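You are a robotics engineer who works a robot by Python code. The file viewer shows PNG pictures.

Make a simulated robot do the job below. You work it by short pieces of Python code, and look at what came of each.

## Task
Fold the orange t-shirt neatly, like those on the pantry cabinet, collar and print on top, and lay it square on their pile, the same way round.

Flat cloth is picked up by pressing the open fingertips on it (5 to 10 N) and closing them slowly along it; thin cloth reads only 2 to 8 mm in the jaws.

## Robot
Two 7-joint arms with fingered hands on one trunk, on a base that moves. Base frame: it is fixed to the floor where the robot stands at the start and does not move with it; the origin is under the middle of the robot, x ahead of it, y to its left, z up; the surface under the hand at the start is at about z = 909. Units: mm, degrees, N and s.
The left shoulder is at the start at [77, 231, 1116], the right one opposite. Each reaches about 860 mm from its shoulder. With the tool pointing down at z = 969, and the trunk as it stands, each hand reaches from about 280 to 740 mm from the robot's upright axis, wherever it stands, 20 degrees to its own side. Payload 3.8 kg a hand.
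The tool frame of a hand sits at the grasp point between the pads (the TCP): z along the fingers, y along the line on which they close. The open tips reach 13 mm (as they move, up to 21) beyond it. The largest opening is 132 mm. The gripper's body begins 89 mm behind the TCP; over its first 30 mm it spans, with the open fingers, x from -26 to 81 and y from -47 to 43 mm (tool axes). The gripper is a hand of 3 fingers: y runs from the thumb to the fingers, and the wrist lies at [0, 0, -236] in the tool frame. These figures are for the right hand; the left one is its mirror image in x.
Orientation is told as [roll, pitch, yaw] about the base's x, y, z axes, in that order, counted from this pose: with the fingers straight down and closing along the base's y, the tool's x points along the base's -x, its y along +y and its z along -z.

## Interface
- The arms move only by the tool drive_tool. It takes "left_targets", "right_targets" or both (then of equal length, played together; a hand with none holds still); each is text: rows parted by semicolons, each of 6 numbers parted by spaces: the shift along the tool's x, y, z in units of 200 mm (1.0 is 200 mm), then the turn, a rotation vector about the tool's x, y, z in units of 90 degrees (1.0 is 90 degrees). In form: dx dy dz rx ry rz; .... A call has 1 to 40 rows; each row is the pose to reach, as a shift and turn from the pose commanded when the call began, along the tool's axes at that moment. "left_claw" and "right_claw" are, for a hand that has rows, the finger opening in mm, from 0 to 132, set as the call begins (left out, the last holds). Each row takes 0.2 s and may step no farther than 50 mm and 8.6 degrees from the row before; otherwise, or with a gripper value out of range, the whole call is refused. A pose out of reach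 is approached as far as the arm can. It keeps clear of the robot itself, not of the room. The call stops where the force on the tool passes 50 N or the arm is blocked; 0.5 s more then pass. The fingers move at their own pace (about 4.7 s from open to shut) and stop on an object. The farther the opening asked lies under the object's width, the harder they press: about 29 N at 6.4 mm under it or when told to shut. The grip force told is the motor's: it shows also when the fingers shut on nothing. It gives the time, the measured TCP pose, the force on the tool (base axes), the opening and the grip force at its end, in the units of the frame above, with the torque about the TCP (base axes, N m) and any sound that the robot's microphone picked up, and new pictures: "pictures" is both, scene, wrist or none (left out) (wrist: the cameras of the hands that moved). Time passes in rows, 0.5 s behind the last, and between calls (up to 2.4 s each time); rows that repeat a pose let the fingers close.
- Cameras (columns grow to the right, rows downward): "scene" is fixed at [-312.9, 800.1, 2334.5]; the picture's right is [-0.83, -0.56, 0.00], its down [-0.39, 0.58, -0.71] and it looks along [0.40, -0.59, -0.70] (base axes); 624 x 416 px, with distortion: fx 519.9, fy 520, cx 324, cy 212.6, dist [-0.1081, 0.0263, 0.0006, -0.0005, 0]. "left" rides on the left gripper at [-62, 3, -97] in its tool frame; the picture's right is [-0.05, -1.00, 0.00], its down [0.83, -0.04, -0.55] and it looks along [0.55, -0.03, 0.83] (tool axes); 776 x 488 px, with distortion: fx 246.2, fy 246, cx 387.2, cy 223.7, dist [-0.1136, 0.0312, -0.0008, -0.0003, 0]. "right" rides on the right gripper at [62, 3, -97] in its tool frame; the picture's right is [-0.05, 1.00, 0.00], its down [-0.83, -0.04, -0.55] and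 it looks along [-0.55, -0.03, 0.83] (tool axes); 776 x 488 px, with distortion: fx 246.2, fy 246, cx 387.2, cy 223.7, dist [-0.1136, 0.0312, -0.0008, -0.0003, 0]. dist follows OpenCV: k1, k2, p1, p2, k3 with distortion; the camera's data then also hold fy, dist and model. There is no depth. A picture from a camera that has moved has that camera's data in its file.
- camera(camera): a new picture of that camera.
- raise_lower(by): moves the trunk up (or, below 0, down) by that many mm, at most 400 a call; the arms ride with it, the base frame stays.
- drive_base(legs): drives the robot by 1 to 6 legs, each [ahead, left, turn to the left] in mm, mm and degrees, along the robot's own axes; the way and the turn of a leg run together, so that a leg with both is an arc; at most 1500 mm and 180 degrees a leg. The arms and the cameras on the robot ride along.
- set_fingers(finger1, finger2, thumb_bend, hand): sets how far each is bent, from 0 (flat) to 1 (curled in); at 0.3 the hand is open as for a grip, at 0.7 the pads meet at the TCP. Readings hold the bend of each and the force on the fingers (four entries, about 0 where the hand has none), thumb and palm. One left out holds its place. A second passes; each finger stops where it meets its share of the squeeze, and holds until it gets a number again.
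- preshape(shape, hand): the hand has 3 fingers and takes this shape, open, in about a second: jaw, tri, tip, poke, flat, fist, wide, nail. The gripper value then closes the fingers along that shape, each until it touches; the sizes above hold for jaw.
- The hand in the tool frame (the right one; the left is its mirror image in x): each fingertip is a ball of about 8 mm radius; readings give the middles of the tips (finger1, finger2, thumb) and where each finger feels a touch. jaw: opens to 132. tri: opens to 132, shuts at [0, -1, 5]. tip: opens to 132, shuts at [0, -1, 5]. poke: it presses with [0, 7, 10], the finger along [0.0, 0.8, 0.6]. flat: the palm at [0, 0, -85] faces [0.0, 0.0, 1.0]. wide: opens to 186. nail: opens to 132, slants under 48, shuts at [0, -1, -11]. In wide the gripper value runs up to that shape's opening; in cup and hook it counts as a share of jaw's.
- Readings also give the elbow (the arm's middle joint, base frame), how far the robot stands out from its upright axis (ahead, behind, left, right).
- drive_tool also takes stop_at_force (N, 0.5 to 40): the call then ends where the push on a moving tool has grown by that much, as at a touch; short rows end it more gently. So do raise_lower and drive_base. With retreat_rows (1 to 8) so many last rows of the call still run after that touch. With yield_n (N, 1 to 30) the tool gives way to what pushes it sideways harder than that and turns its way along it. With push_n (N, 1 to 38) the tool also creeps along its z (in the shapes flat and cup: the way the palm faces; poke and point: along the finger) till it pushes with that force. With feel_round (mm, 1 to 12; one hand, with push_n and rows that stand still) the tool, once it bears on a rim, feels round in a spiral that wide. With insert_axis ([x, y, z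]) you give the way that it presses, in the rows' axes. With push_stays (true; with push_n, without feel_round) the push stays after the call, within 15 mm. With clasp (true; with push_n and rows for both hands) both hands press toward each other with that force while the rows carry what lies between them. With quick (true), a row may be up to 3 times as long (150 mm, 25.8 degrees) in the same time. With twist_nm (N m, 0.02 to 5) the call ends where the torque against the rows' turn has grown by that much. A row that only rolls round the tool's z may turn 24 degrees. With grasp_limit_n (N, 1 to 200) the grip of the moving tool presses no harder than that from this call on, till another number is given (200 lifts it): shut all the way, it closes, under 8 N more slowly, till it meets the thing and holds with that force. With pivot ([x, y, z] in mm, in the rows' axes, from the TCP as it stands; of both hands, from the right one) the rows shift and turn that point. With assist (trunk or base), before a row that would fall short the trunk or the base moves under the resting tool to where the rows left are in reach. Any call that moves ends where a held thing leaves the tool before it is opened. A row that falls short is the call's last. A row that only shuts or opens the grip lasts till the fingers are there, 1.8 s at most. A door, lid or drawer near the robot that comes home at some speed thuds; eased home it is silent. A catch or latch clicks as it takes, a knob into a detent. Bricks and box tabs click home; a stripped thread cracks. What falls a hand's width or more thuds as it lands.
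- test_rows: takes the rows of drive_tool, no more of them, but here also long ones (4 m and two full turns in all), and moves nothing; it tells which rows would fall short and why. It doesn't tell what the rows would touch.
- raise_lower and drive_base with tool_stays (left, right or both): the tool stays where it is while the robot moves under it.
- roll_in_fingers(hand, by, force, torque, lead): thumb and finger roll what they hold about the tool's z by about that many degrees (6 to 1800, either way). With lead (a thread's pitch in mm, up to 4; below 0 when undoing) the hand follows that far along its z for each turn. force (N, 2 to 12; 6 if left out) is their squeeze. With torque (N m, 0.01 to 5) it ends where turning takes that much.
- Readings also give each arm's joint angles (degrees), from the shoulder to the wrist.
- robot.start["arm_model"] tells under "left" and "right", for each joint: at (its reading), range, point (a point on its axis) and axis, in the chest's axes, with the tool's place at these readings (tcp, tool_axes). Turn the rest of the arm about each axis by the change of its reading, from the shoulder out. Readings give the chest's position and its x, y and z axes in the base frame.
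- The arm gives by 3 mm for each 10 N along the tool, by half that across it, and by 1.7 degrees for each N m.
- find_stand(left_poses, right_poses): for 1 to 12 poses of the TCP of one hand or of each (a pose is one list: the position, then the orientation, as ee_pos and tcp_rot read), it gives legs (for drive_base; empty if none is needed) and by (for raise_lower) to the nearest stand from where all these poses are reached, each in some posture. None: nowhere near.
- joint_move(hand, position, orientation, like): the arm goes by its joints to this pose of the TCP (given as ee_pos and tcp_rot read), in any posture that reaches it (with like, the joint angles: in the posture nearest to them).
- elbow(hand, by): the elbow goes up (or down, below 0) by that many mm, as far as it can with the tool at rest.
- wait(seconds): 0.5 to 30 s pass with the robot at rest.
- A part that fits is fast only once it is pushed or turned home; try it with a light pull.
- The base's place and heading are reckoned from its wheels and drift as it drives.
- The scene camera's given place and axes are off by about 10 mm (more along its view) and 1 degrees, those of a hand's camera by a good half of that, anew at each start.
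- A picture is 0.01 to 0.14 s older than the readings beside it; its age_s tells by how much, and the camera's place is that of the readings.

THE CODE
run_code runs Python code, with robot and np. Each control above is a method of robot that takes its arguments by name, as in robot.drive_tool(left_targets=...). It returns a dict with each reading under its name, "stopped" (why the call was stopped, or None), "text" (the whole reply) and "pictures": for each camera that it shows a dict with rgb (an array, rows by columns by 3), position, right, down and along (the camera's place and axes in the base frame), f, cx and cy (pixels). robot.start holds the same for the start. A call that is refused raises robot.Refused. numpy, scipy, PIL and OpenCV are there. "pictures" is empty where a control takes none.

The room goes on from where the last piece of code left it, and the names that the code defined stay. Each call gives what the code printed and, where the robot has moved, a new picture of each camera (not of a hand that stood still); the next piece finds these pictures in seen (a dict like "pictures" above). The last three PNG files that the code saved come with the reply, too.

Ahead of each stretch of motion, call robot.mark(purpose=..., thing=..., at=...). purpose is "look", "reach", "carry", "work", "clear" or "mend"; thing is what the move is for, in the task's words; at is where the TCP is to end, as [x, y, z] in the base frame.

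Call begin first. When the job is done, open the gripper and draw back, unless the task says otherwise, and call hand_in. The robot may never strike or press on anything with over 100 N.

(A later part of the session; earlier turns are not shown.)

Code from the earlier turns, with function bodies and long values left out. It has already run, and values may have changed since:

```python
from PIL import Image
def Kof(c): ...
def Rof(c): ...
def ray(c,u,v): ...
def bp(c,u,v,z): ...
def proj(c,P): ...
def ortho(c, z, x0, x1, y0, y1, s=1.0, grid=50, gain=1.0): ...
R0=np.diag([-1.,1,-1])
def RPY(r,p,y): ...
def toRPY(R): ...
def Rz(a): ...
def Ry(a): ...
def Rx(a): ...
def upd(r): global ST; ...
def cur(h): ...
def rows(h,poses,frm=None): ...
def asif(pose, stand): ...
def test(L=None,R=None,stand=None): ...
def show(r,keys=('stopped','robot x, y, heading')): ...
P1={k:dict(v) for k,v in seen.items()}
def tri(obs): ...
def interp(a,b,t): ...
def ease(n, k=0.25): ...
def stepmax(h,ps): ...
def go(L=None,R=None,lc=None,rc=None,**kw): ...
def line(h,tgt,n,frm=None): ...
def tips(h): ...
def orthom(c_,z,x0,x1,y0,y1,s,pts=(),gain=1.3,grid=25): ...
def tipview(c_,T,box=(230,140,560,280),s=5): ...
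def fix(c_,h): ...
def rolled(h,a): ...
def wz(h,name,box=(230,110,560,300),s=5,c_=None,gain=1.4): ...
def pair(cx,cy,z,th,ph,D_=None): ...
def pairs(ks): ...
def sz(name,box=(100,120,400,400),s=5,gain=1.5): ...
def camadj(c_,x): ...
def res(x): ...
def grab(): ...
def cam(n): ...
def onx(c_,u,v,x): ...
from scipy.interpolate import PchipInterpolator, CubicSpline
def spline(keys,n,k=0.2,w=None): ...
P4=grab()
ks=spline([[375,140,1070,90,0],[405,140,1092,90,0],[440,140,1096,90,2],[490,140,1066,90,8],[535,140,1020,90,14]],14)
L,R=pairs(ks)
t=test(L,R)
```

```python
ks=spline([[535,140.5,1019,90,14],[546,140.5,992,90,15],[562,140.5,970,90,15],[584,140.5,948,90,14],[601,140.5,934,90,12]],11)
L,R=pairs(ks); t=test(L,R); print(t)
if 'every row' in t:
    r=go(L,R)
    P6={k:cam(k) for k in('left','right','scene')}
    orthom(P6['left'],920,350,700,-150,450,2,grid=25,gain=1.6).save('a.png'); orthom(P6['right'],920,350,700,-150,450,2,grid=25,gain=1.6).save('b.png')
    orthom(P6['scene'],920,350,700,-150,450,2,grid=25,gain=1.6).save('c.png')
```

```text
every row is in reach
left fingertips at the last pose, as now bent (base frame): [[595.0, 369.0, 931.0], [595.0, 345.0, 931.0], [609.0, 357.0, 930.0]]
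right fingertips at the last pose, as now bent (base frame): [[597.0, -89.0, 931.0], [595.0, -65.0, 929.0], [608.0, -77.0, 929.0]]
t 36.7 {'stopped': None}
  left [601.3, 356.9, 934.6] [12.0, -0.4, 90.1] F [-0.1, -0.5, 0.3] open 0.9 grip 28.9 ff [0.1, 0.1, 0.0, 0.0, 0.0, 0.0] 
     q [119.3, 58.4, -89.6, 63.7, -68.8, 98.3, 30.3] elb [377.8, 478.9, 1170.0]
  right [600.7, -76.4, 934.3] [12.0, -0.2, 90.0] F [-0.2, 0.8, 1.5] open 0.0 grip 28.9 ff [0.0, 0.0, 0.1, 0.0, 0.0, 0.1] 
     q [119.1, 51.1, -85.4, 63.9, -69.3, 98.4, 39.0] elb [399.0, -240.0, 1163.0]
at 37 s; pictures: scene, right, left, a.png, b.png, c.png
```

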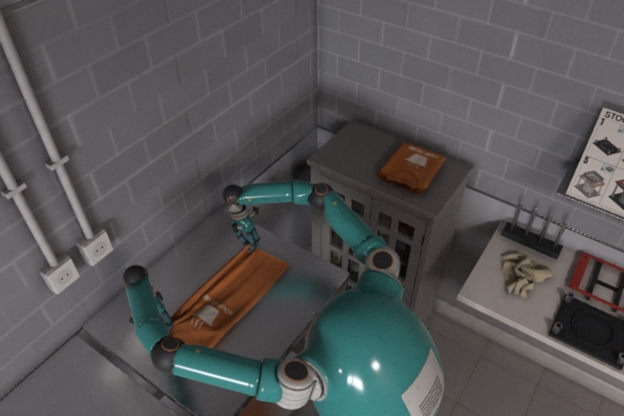

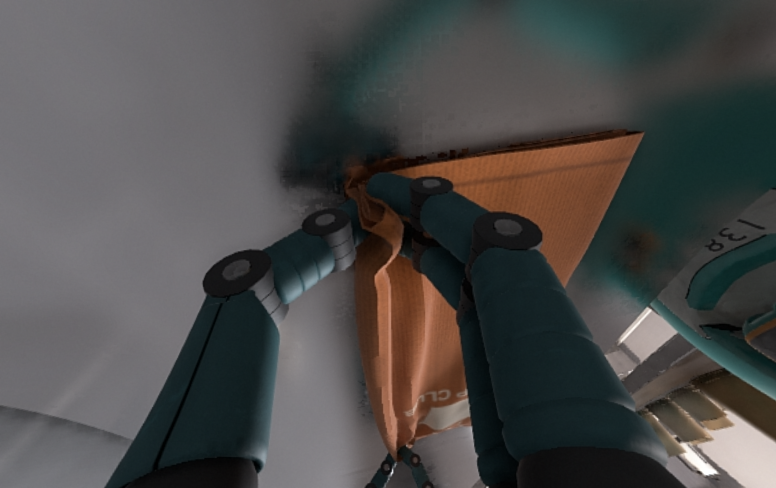

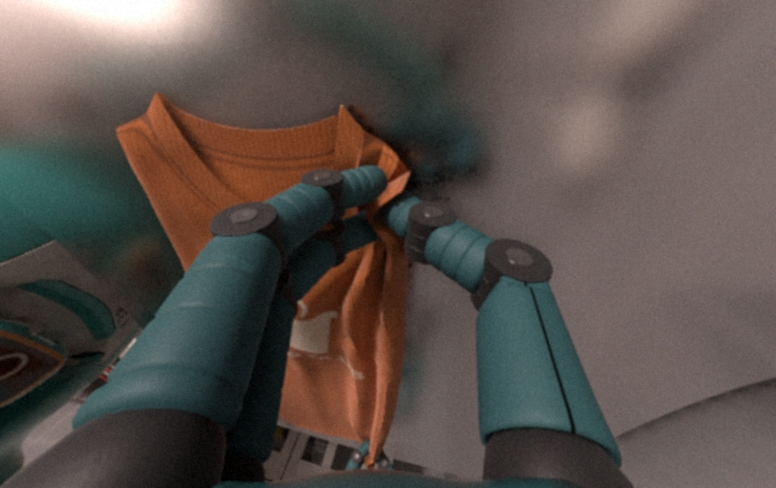

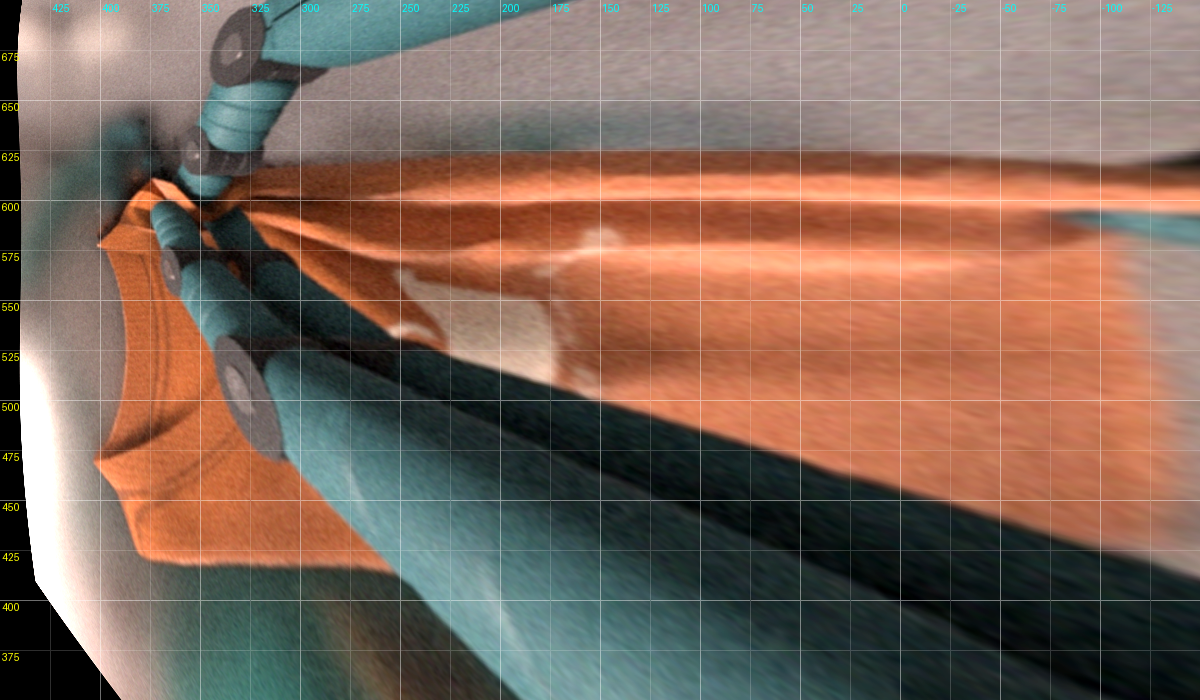

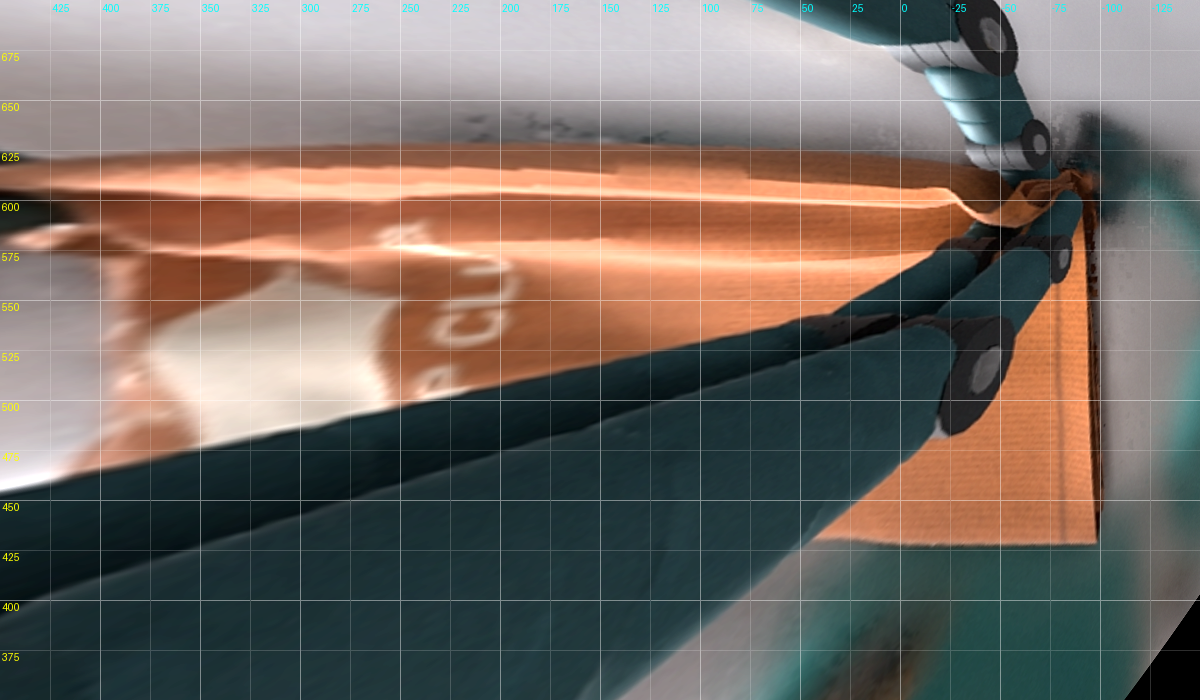

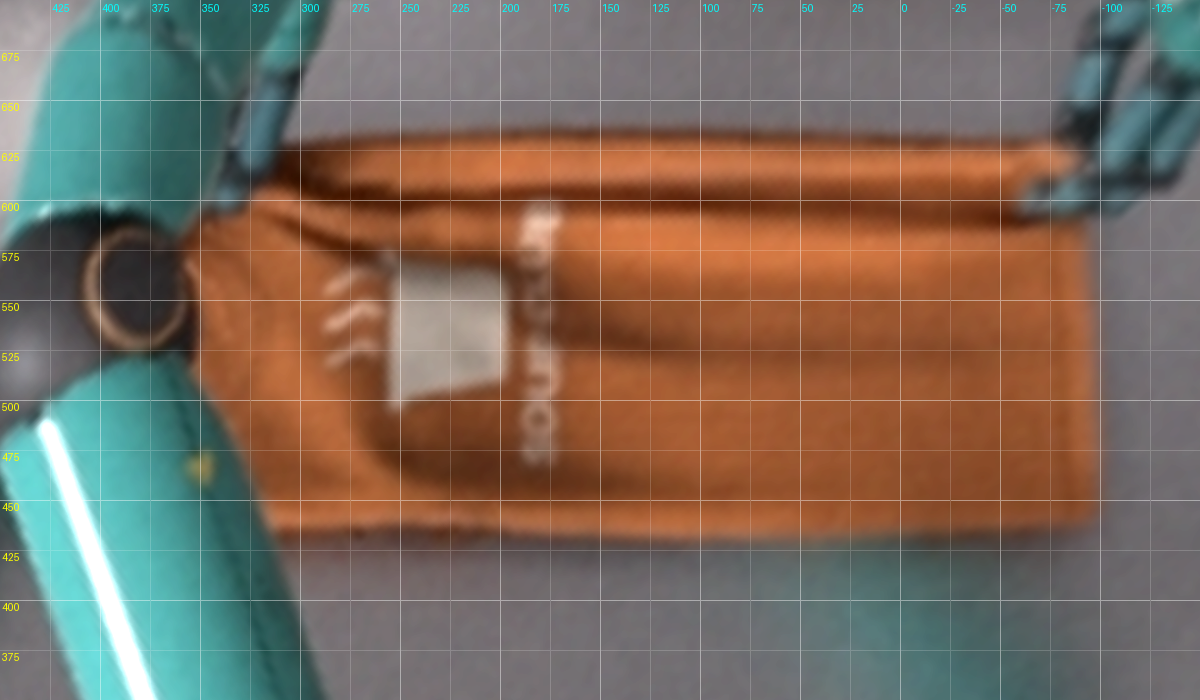

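```python
_=wz('left','a.png',box=(100,70,460,480),s=3,c_=P6['left'],gain=1.7)
_=wz('right','b.png',box=(330,110,660,480),s=3,c_=P6['right'],gain=1.7)
_=sz('c.png',box=(150,230,310,370),s=8,gain=1.8)
```

```text
at 37 s; pictures: a.png, b.png, c.png
```

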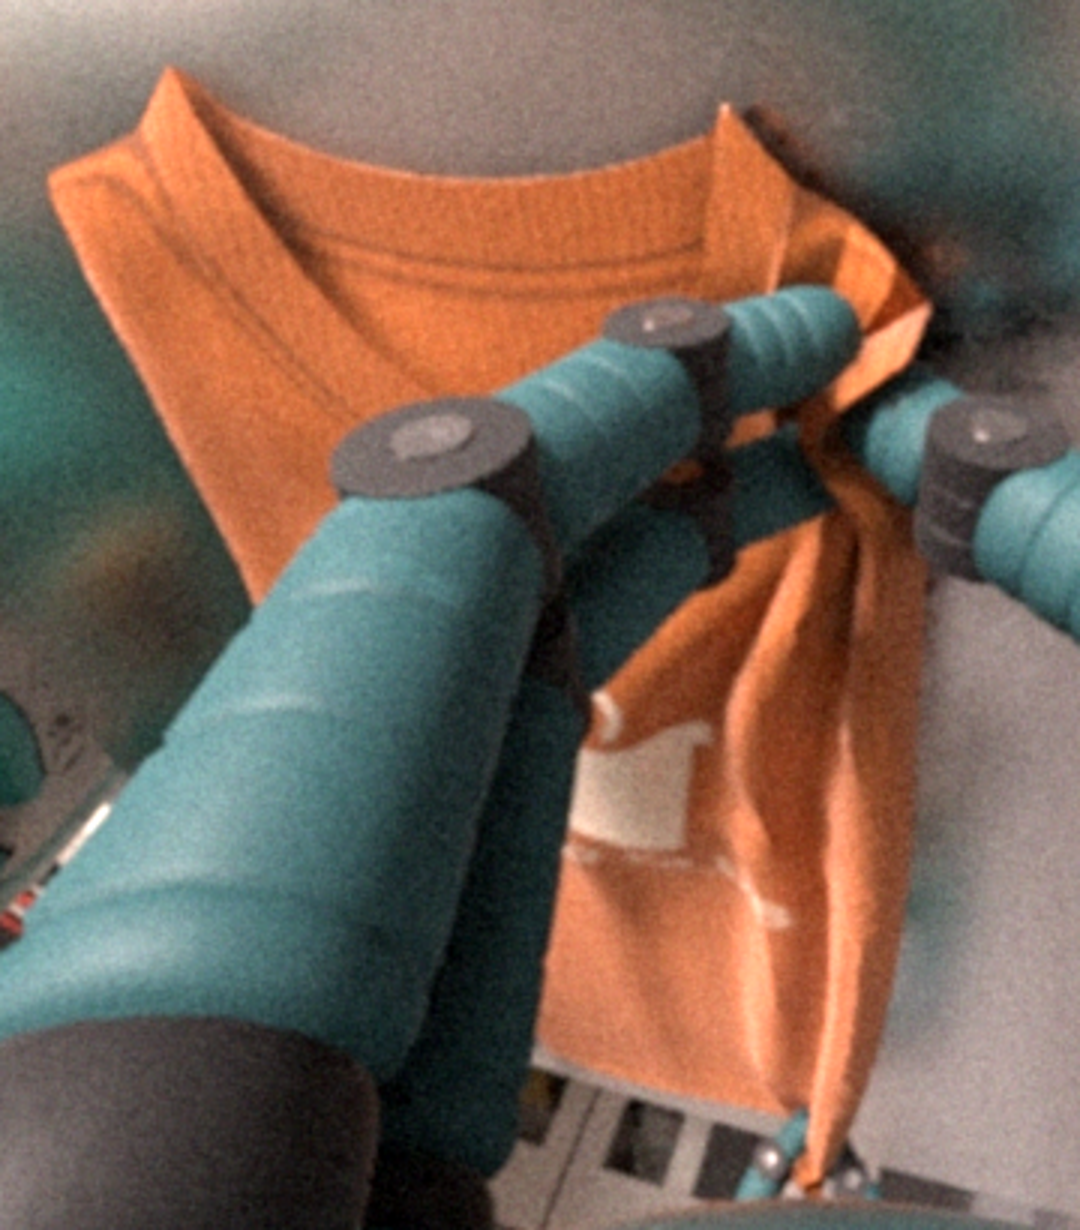

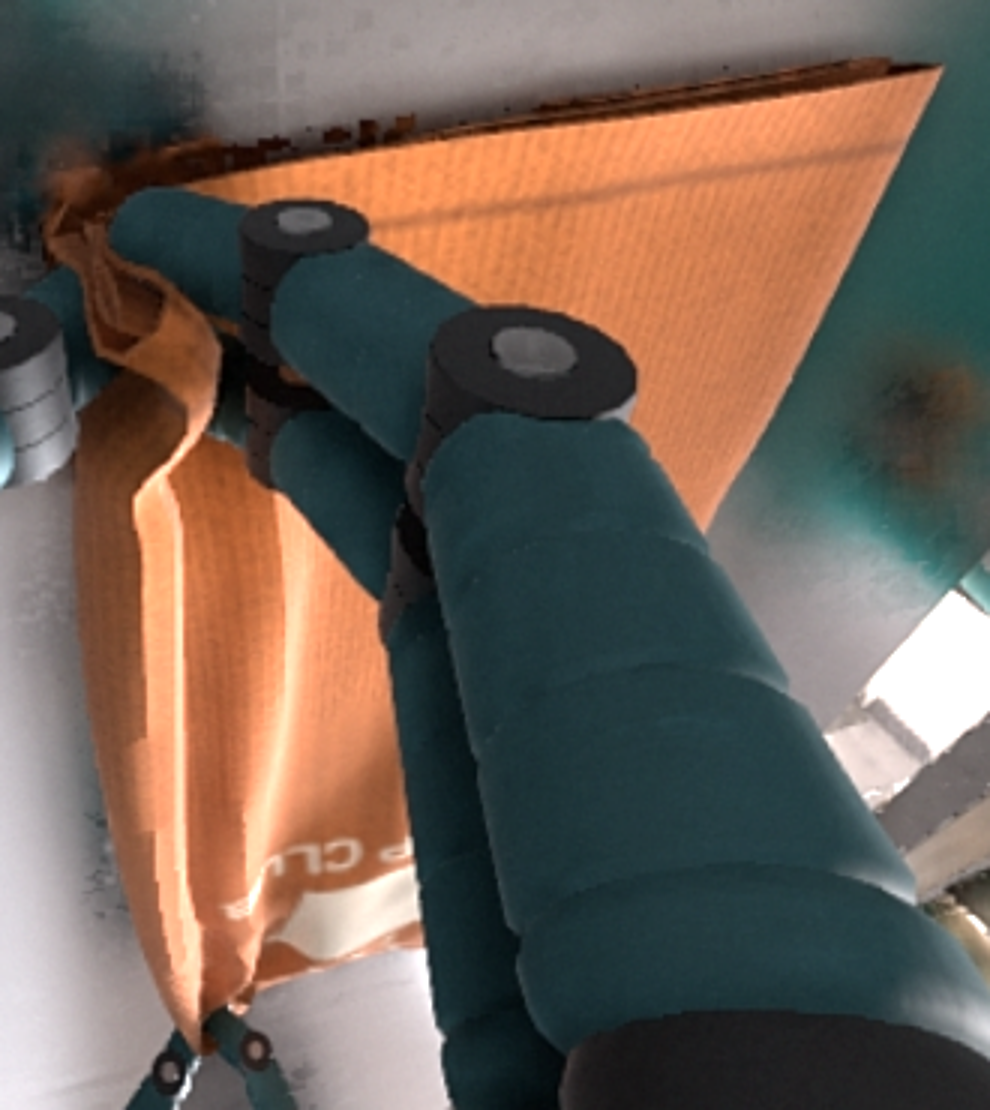

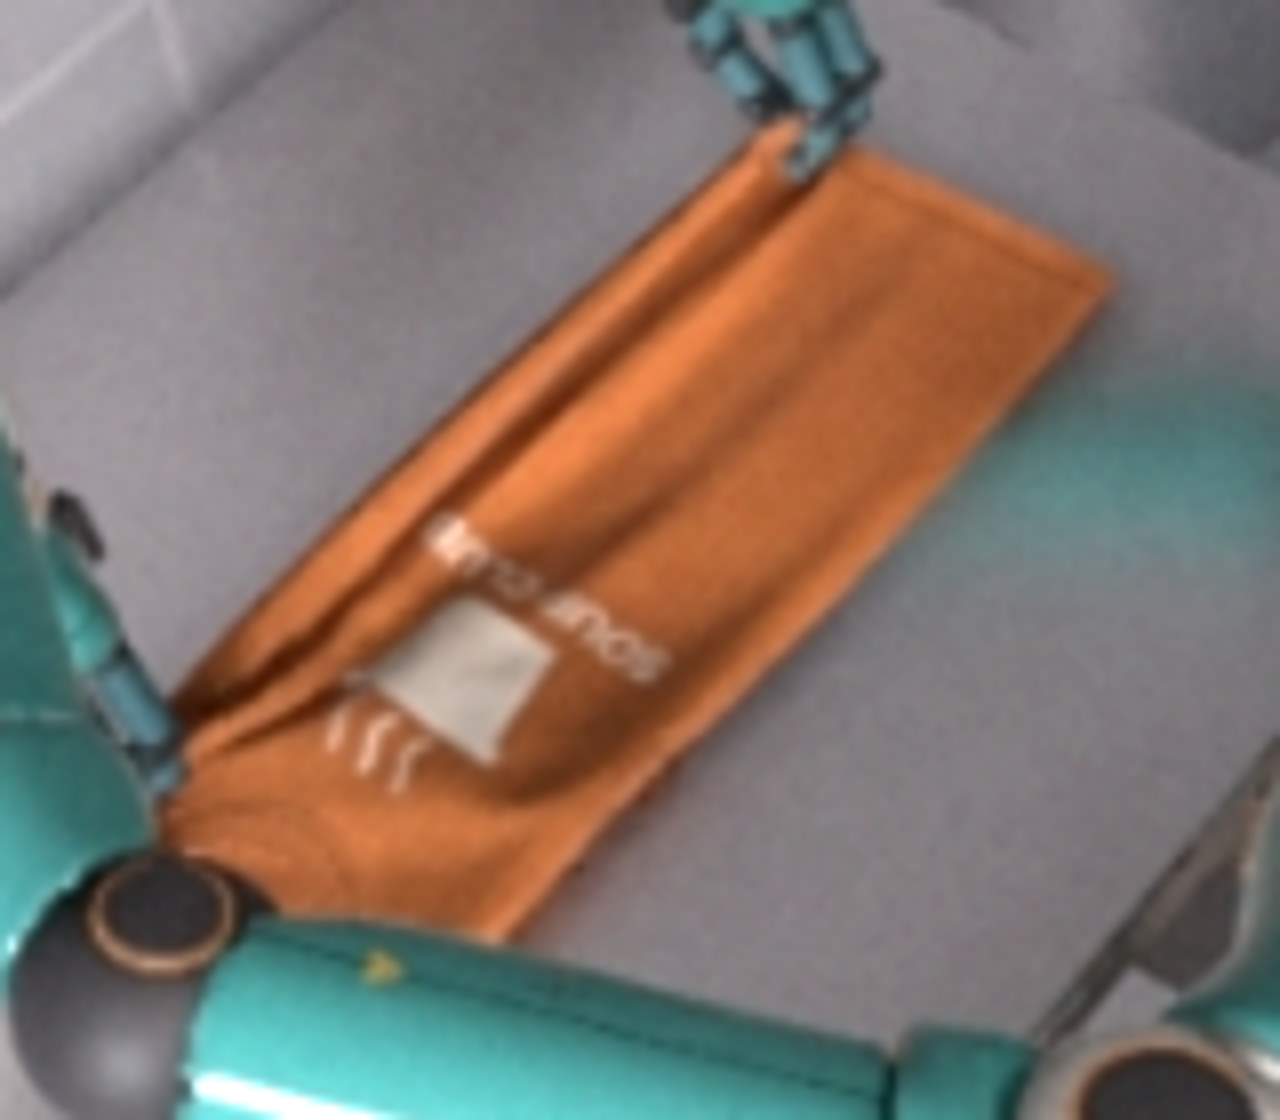

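```python
def path(keys,n,k=0.2):
    # keys: x,y,z,yaw,tilt
    return [(q[:3],Rz(q[3])@Rx(q[4])@R0) for q in spline(keys,n,k,w=[1,1,1,1.0,0])]
def key(x,y,z,yaw,t): return (np.array([x,y,z],float),Rz(yaw)@Rx(t)@R0)
relL=[key(601+d,357,934.5+e,90,t) for d,e,t in[(0,0,12),(2,0,12),(5,1,11),(8,2,10),(11,4,8),(14,8,6),(17,16,4),(19,28,2)]]
relR=[(p-[0,433,0],Q) for p,Q in relL]
mvL=path([[620,357,962.5,90,2],[620,335,995,78,0],[610,240,1012,38,0],[602,152,1005,0,0]],17,k=0.15)
mvR=path([[620,-76,962.5,90,2],[605,-55,995,78,0],[520,55,1012,38,0],[452,152,1005,0,0]],17,k=0.15)
L=relL+mvL; R=relR+mvR
print(stepmax('left',L),stepmax('right',R)); t=test(L,R); print(t)
if 'every row' in t:
    robot.mark(purpose='clear',thing='orange t-shirt',at=[620,357,962])
    r=go(relL,relR,68,68)
    _=wz('left','a.png',box=(100,70,560,480),s=2,gain=1.7); _=wz('right','b.png',box=(230,110,660,480),s=2,gain=1.7)
```

```text
(np.float64(16.343045955902525), np.float64(6.507567584434696)) (np.float64(21.8889510199545), np.float64(6.584394786357171))
every row is in reach
left fingertips at the last pose, as now bent (base frame): [[614.0, 157.0, 1000.0], [590.0, 157.0, 1000.0], [602.0, 143.0, 1003.0]]
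right fingertips at the last pose, as now bent (base frame): [[440.0, 155.0, 1001.0], [464.0, 156.0, 999.0], [452.0, 143.0, 1001.0]]
t 38.8 {'stopped': None}
  left [619.4, 356.8, 962.4] [2.0, 0.1, 90.1] F [-0.2, 0.0, 0.0] open 68.1 grip 0.1 ff [0.1, 0.0, 0.0, 0.0, 0.0, 0.0] 
     q [121.6, 62.7, -88.1, 70.6, -72.8, 92.1, 33.3] elb [364.2, 496.2, 1188.0]
  right [619.7, -75.5, 962.6] [1.8, 0.1, 89.8] F [-0.3, 0.3, 0.3] open 68.1 grip 0.0 ff [0.0, 0.0, 0.2, 0.0, 0.0, 0.0] 
     q [122.5, 54.7, -85.9, 70.6, -73.4, 92.3, 42.4] elb [388.0, -254.0, 1187.0]
at 39 s; pictures: scene, right, left, a.png, b.png
```

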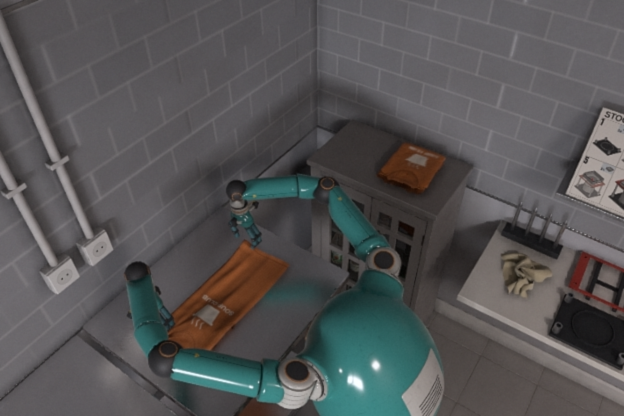

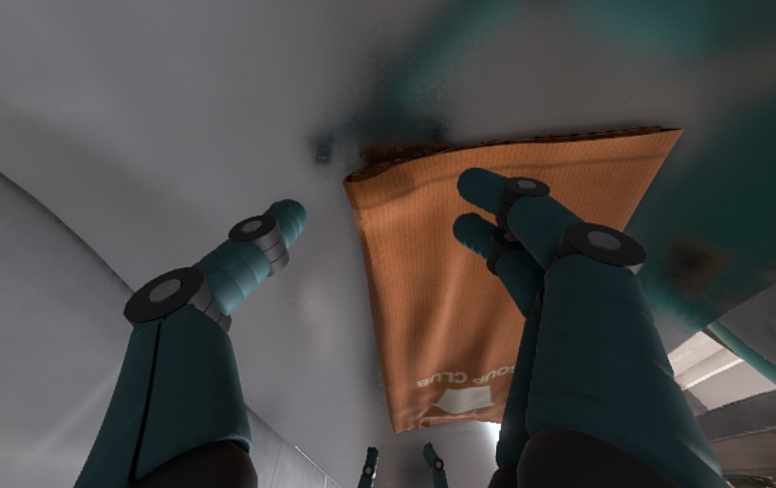

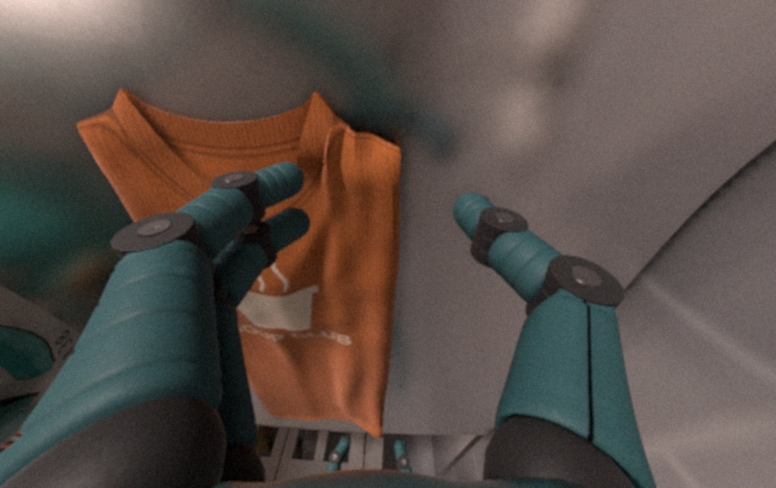

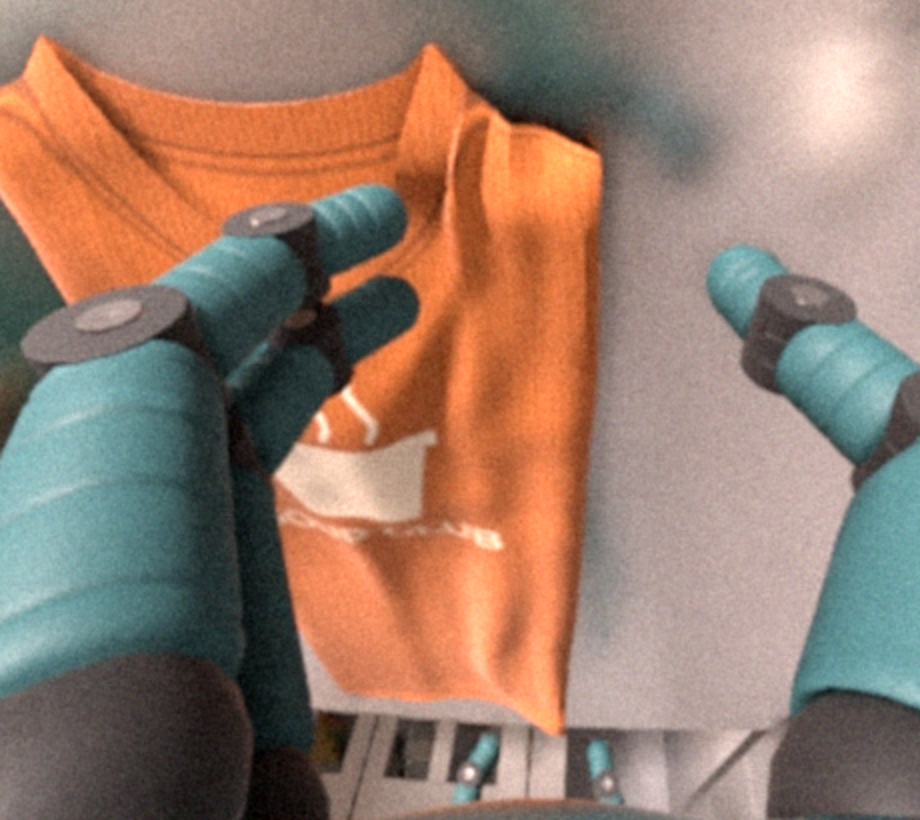

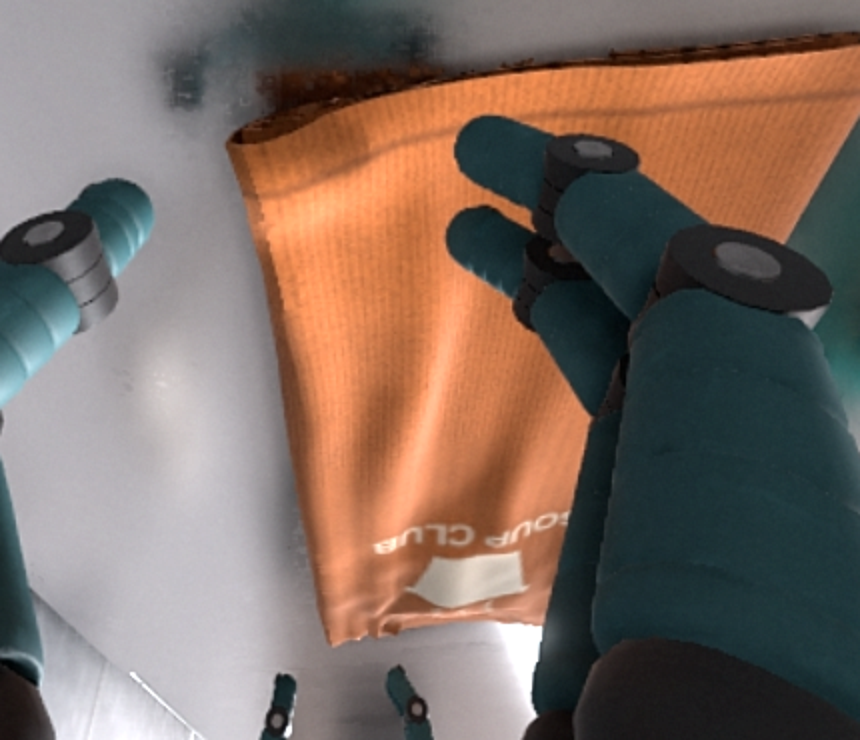

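```python
P7={k:cam(k) for k in('left','right','scene')}
robot.mark(purpose='reach',thing='orange t-shirt',at=[602,152,932])
r=go(mvL,mvR)
P8={k:cam(k) for k in('left','right','scene')}
orthom(P8['left'],920,350,700,-150,450,2,grid=25,gain=1.5).save('a.png'); orthom(P8['right'],920,350,700,-150,450,2,grid=25,gain=1.5).save('b.png')
orthom(P7['scene'],920,350,700,-150,450,2,grid=25,gain=1.6).save('c.png')
```

```text
t 42.6 {'stopped': None}
  left [602.3, 152.9, 1005.5] [0.0, 0.0, -0.1] F [0.0, 0.3, -0.1] open 68.1 grip 0.1 ff [0.1, 0.0, 0.0, 0.0, 0.0, 0.0] 
     q [127.4, 40.1, -80.1, 65.3, -74.7, 96.6, -36.7] elb [403.9, 372.0, 1200.0]
  right [451.3, 151.1, 1005.4] [-0.2, 0.1, 0.0] F [-0.1, 0.3, 0.5] open 68.1 grip 0.1 ff [0.0, 0.1, 0.0, 0.0, 0.0, 0.0] 
     q [141.9, 37.2, -91.0, 92.1, -60.4, 82.2, 170.9] elb [379.9, -137.0, 1268.2]
at 43 s; pictures: scene, right, left, a.png, b.png, c.png
```

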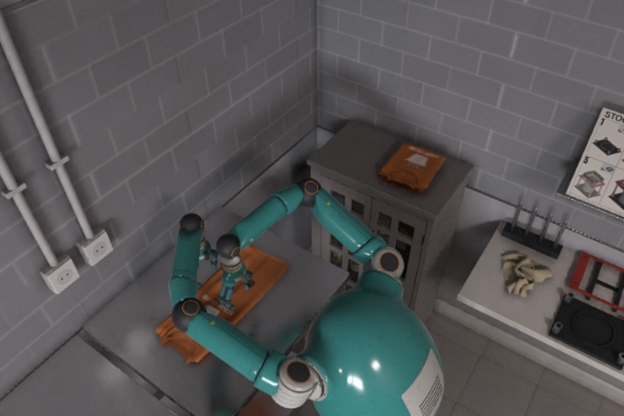

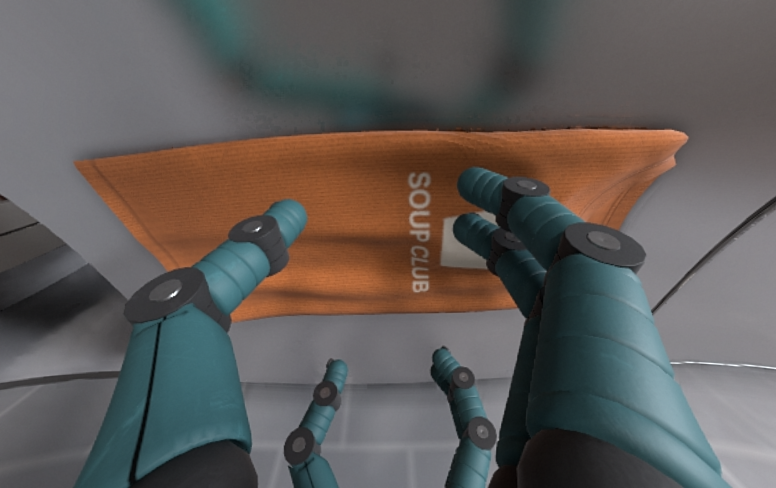

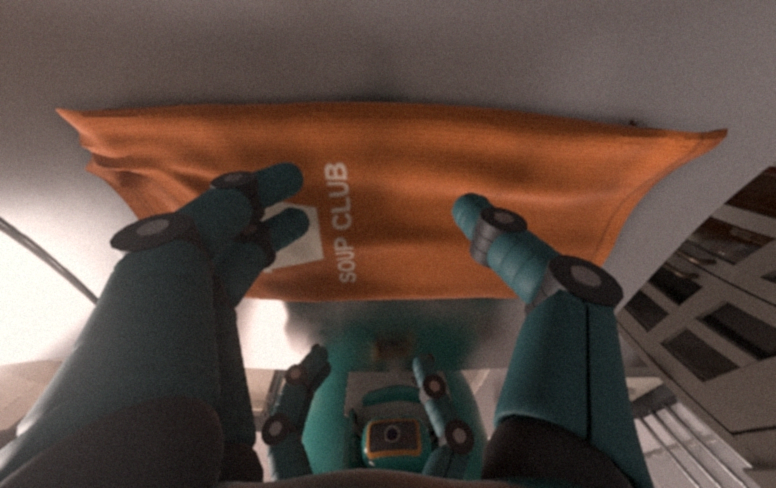

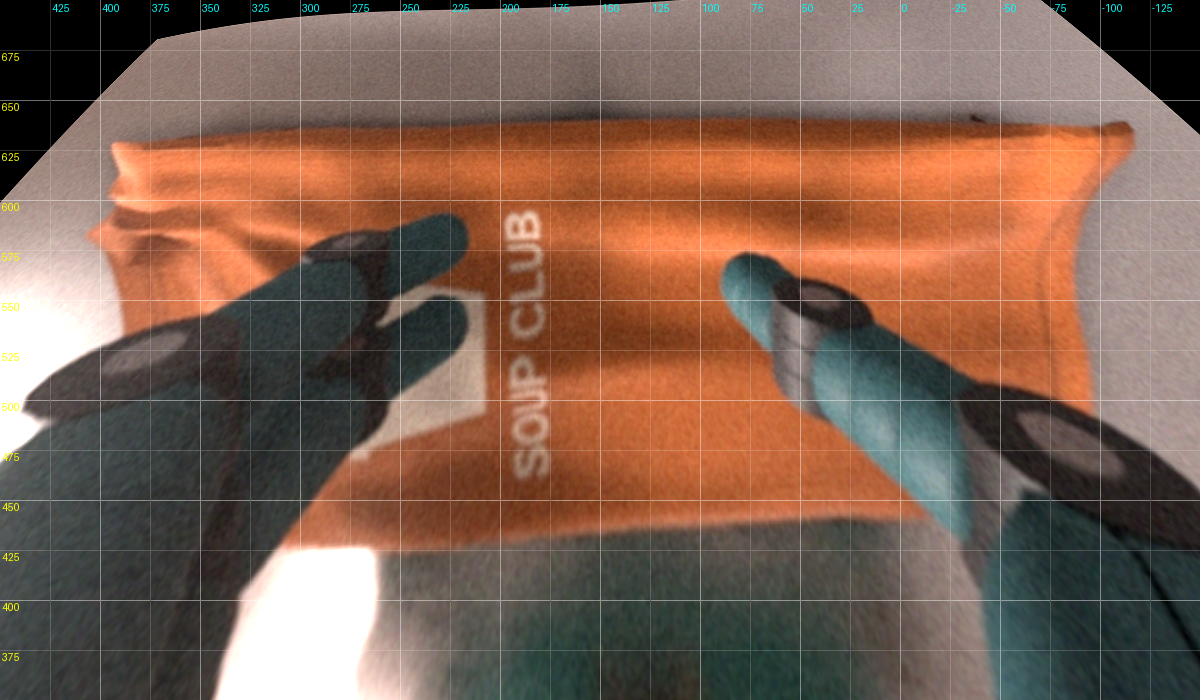

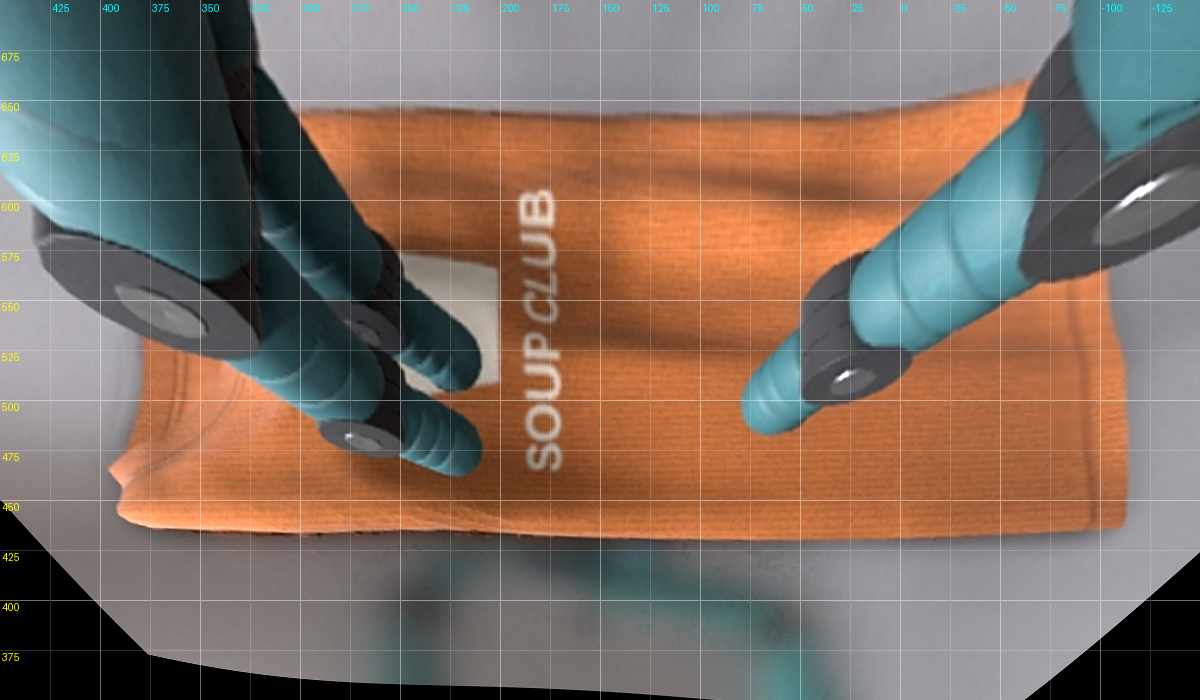

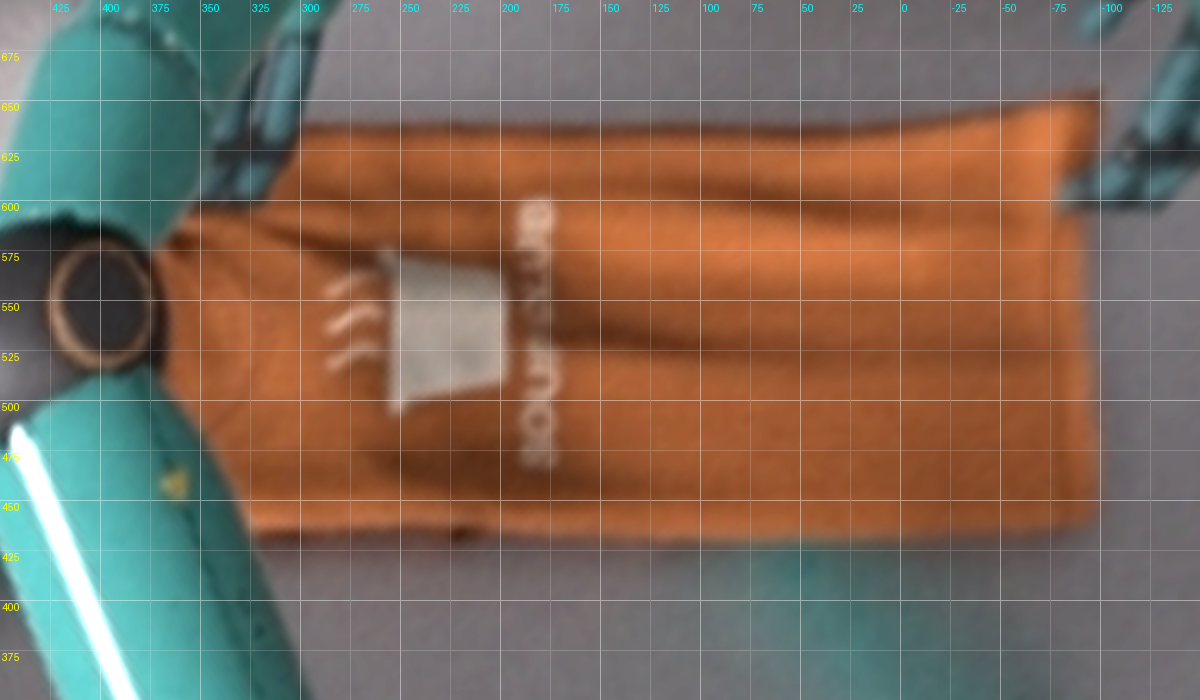

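```python
cs=cam('scene')
acc=np.mean([robot.camera(camera='scene')['pictures']['scene']['rgb'].astype(float) for _ in range(6)],0)
cs['rgb']=acc.astype(np.uint8); CSavg=cs
cr1=fix(P1['right'],'right')
for n,a_,b_ in[('collar tip',(387,177.3),(99.5,314)),('pot corner',(405,159),(48.5,359.5)),('far corner',(404,142.7),(80.5,392.5)),('cab corner',(308,163),(346.5,387.5))]:
    print(n,tri([(cs,*a_),(cr1,*b_)]))
im=np.clip(acc[110:230,295:485]*2,0,255).astype(np.uint8); Image.fromarray(im).resize((1520,960),Image.BICUBIC).save('a.png')
orthom(cs,1050,50,500,-900,-420,2.5,gain=1.9).save('b.png')
```

```text
collar tip (array([ 309.27300436, -558.6022781 , 1063.62102814]), [array([0.3, 0.6]), array([-0. ,  2.5])])
pot corner (array([ 304.47583195, -693.99251744, 1068.42986648]), [array([0.1, 0.1]), array([0. , 0.4])])
far corner (array([ 359.12638084, -787.14250719, 1069.20272892]), [array([-0.1, -0.1]), array([-0.2, -0.4])])
cab corner (array([ 622.61238624, -479.48165081, 1047.33542889]), [array([ 0.7, -0.3]), array([ 1.9, -0.4])])
at 43 s; pictures: a.png, b.png
```

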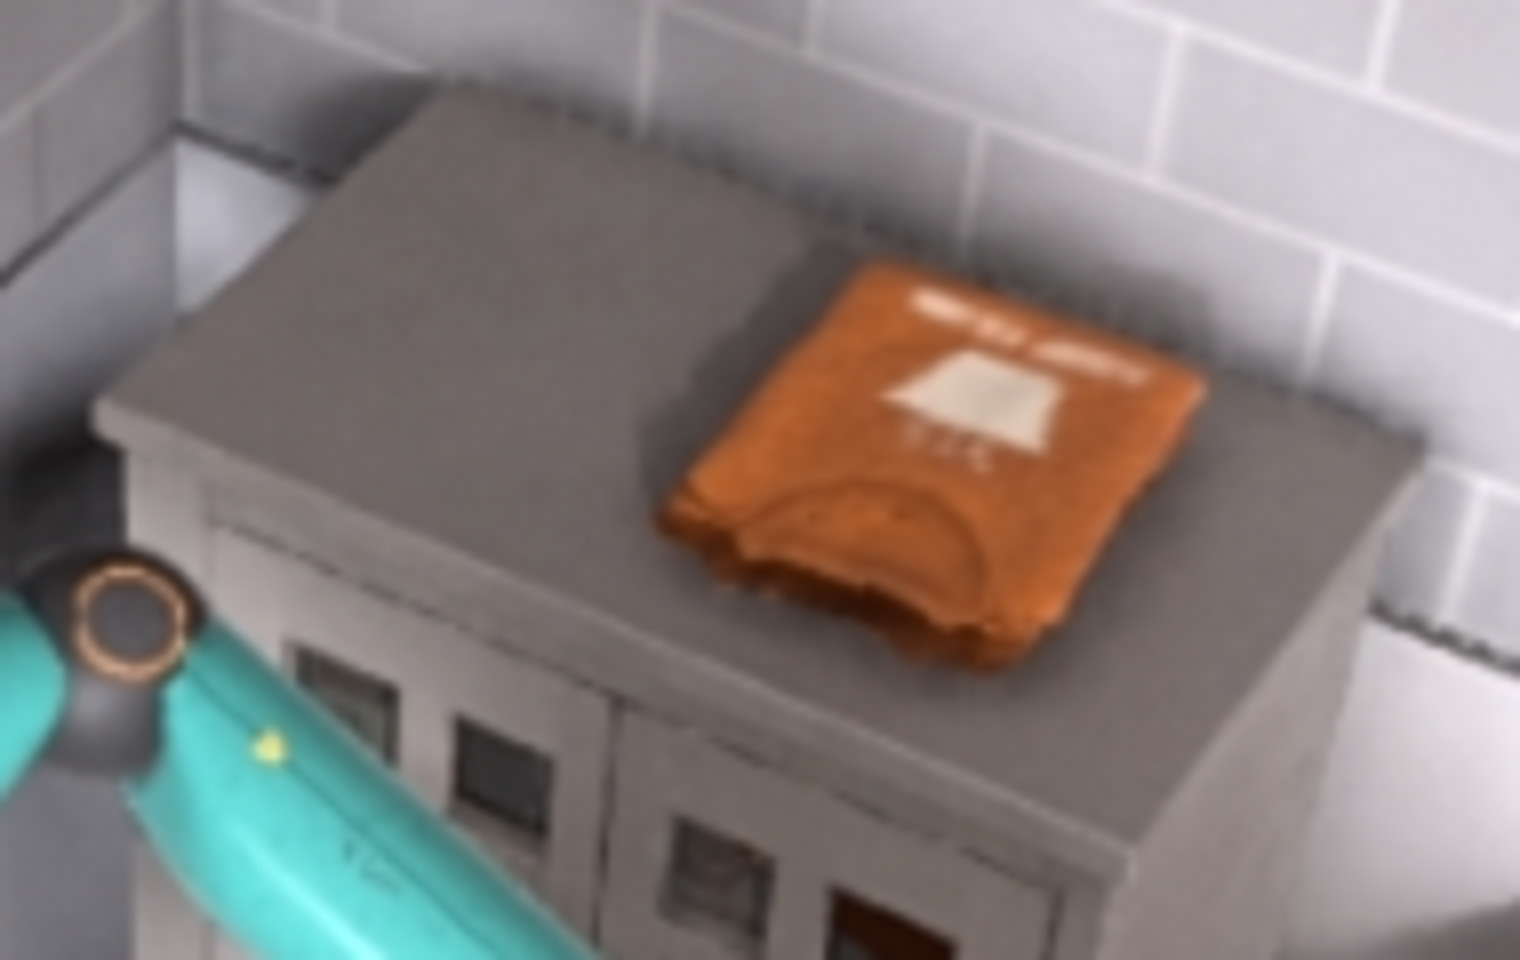

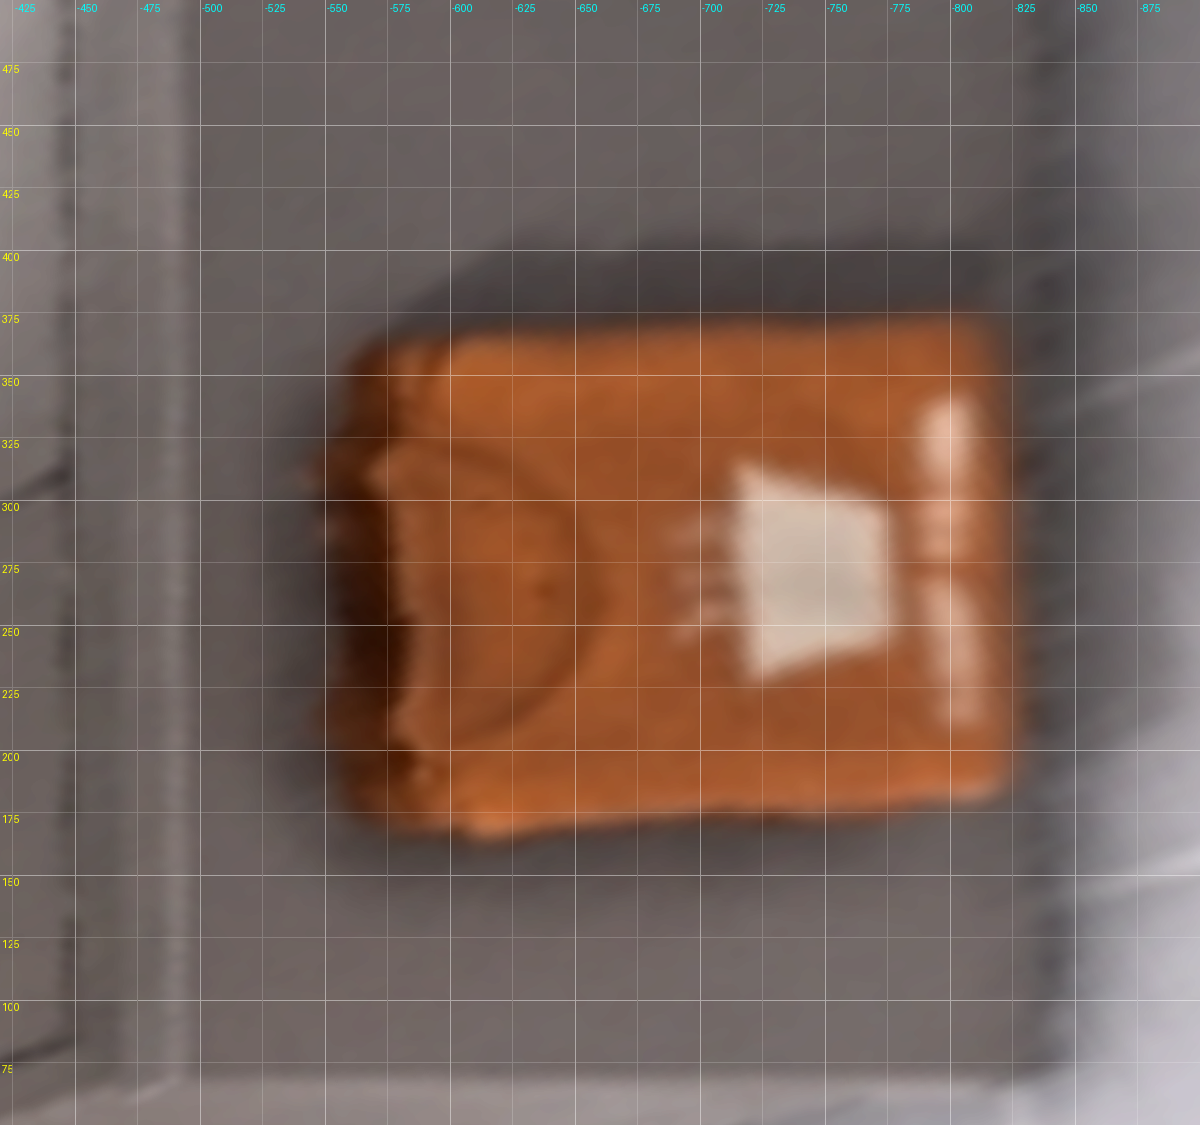

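```python
def P6d(p,Q): return [float(v) for v in (*p,*toRPY(Q))]
for phi_end in (0,-15,-30):
    ks=[[257,-520,1330,2.5,-30],[261,-660,1200,2.5,-20],[266,-782,1088,2.5,phi_end]]
    ps=[pair(*k,D_=146) for k in ks]
    r=robot.find_stand(left_poses=[P6d(*p[0]) for p in ps],right_poses=[P6d(*p[1]) for p in ps]); print(phi_end,r['text'])
```

```text
0 legs: None
by: None
-15 legs: None
by: None
-30 legs: None
by: None
at 43 s; pictures: scene
```

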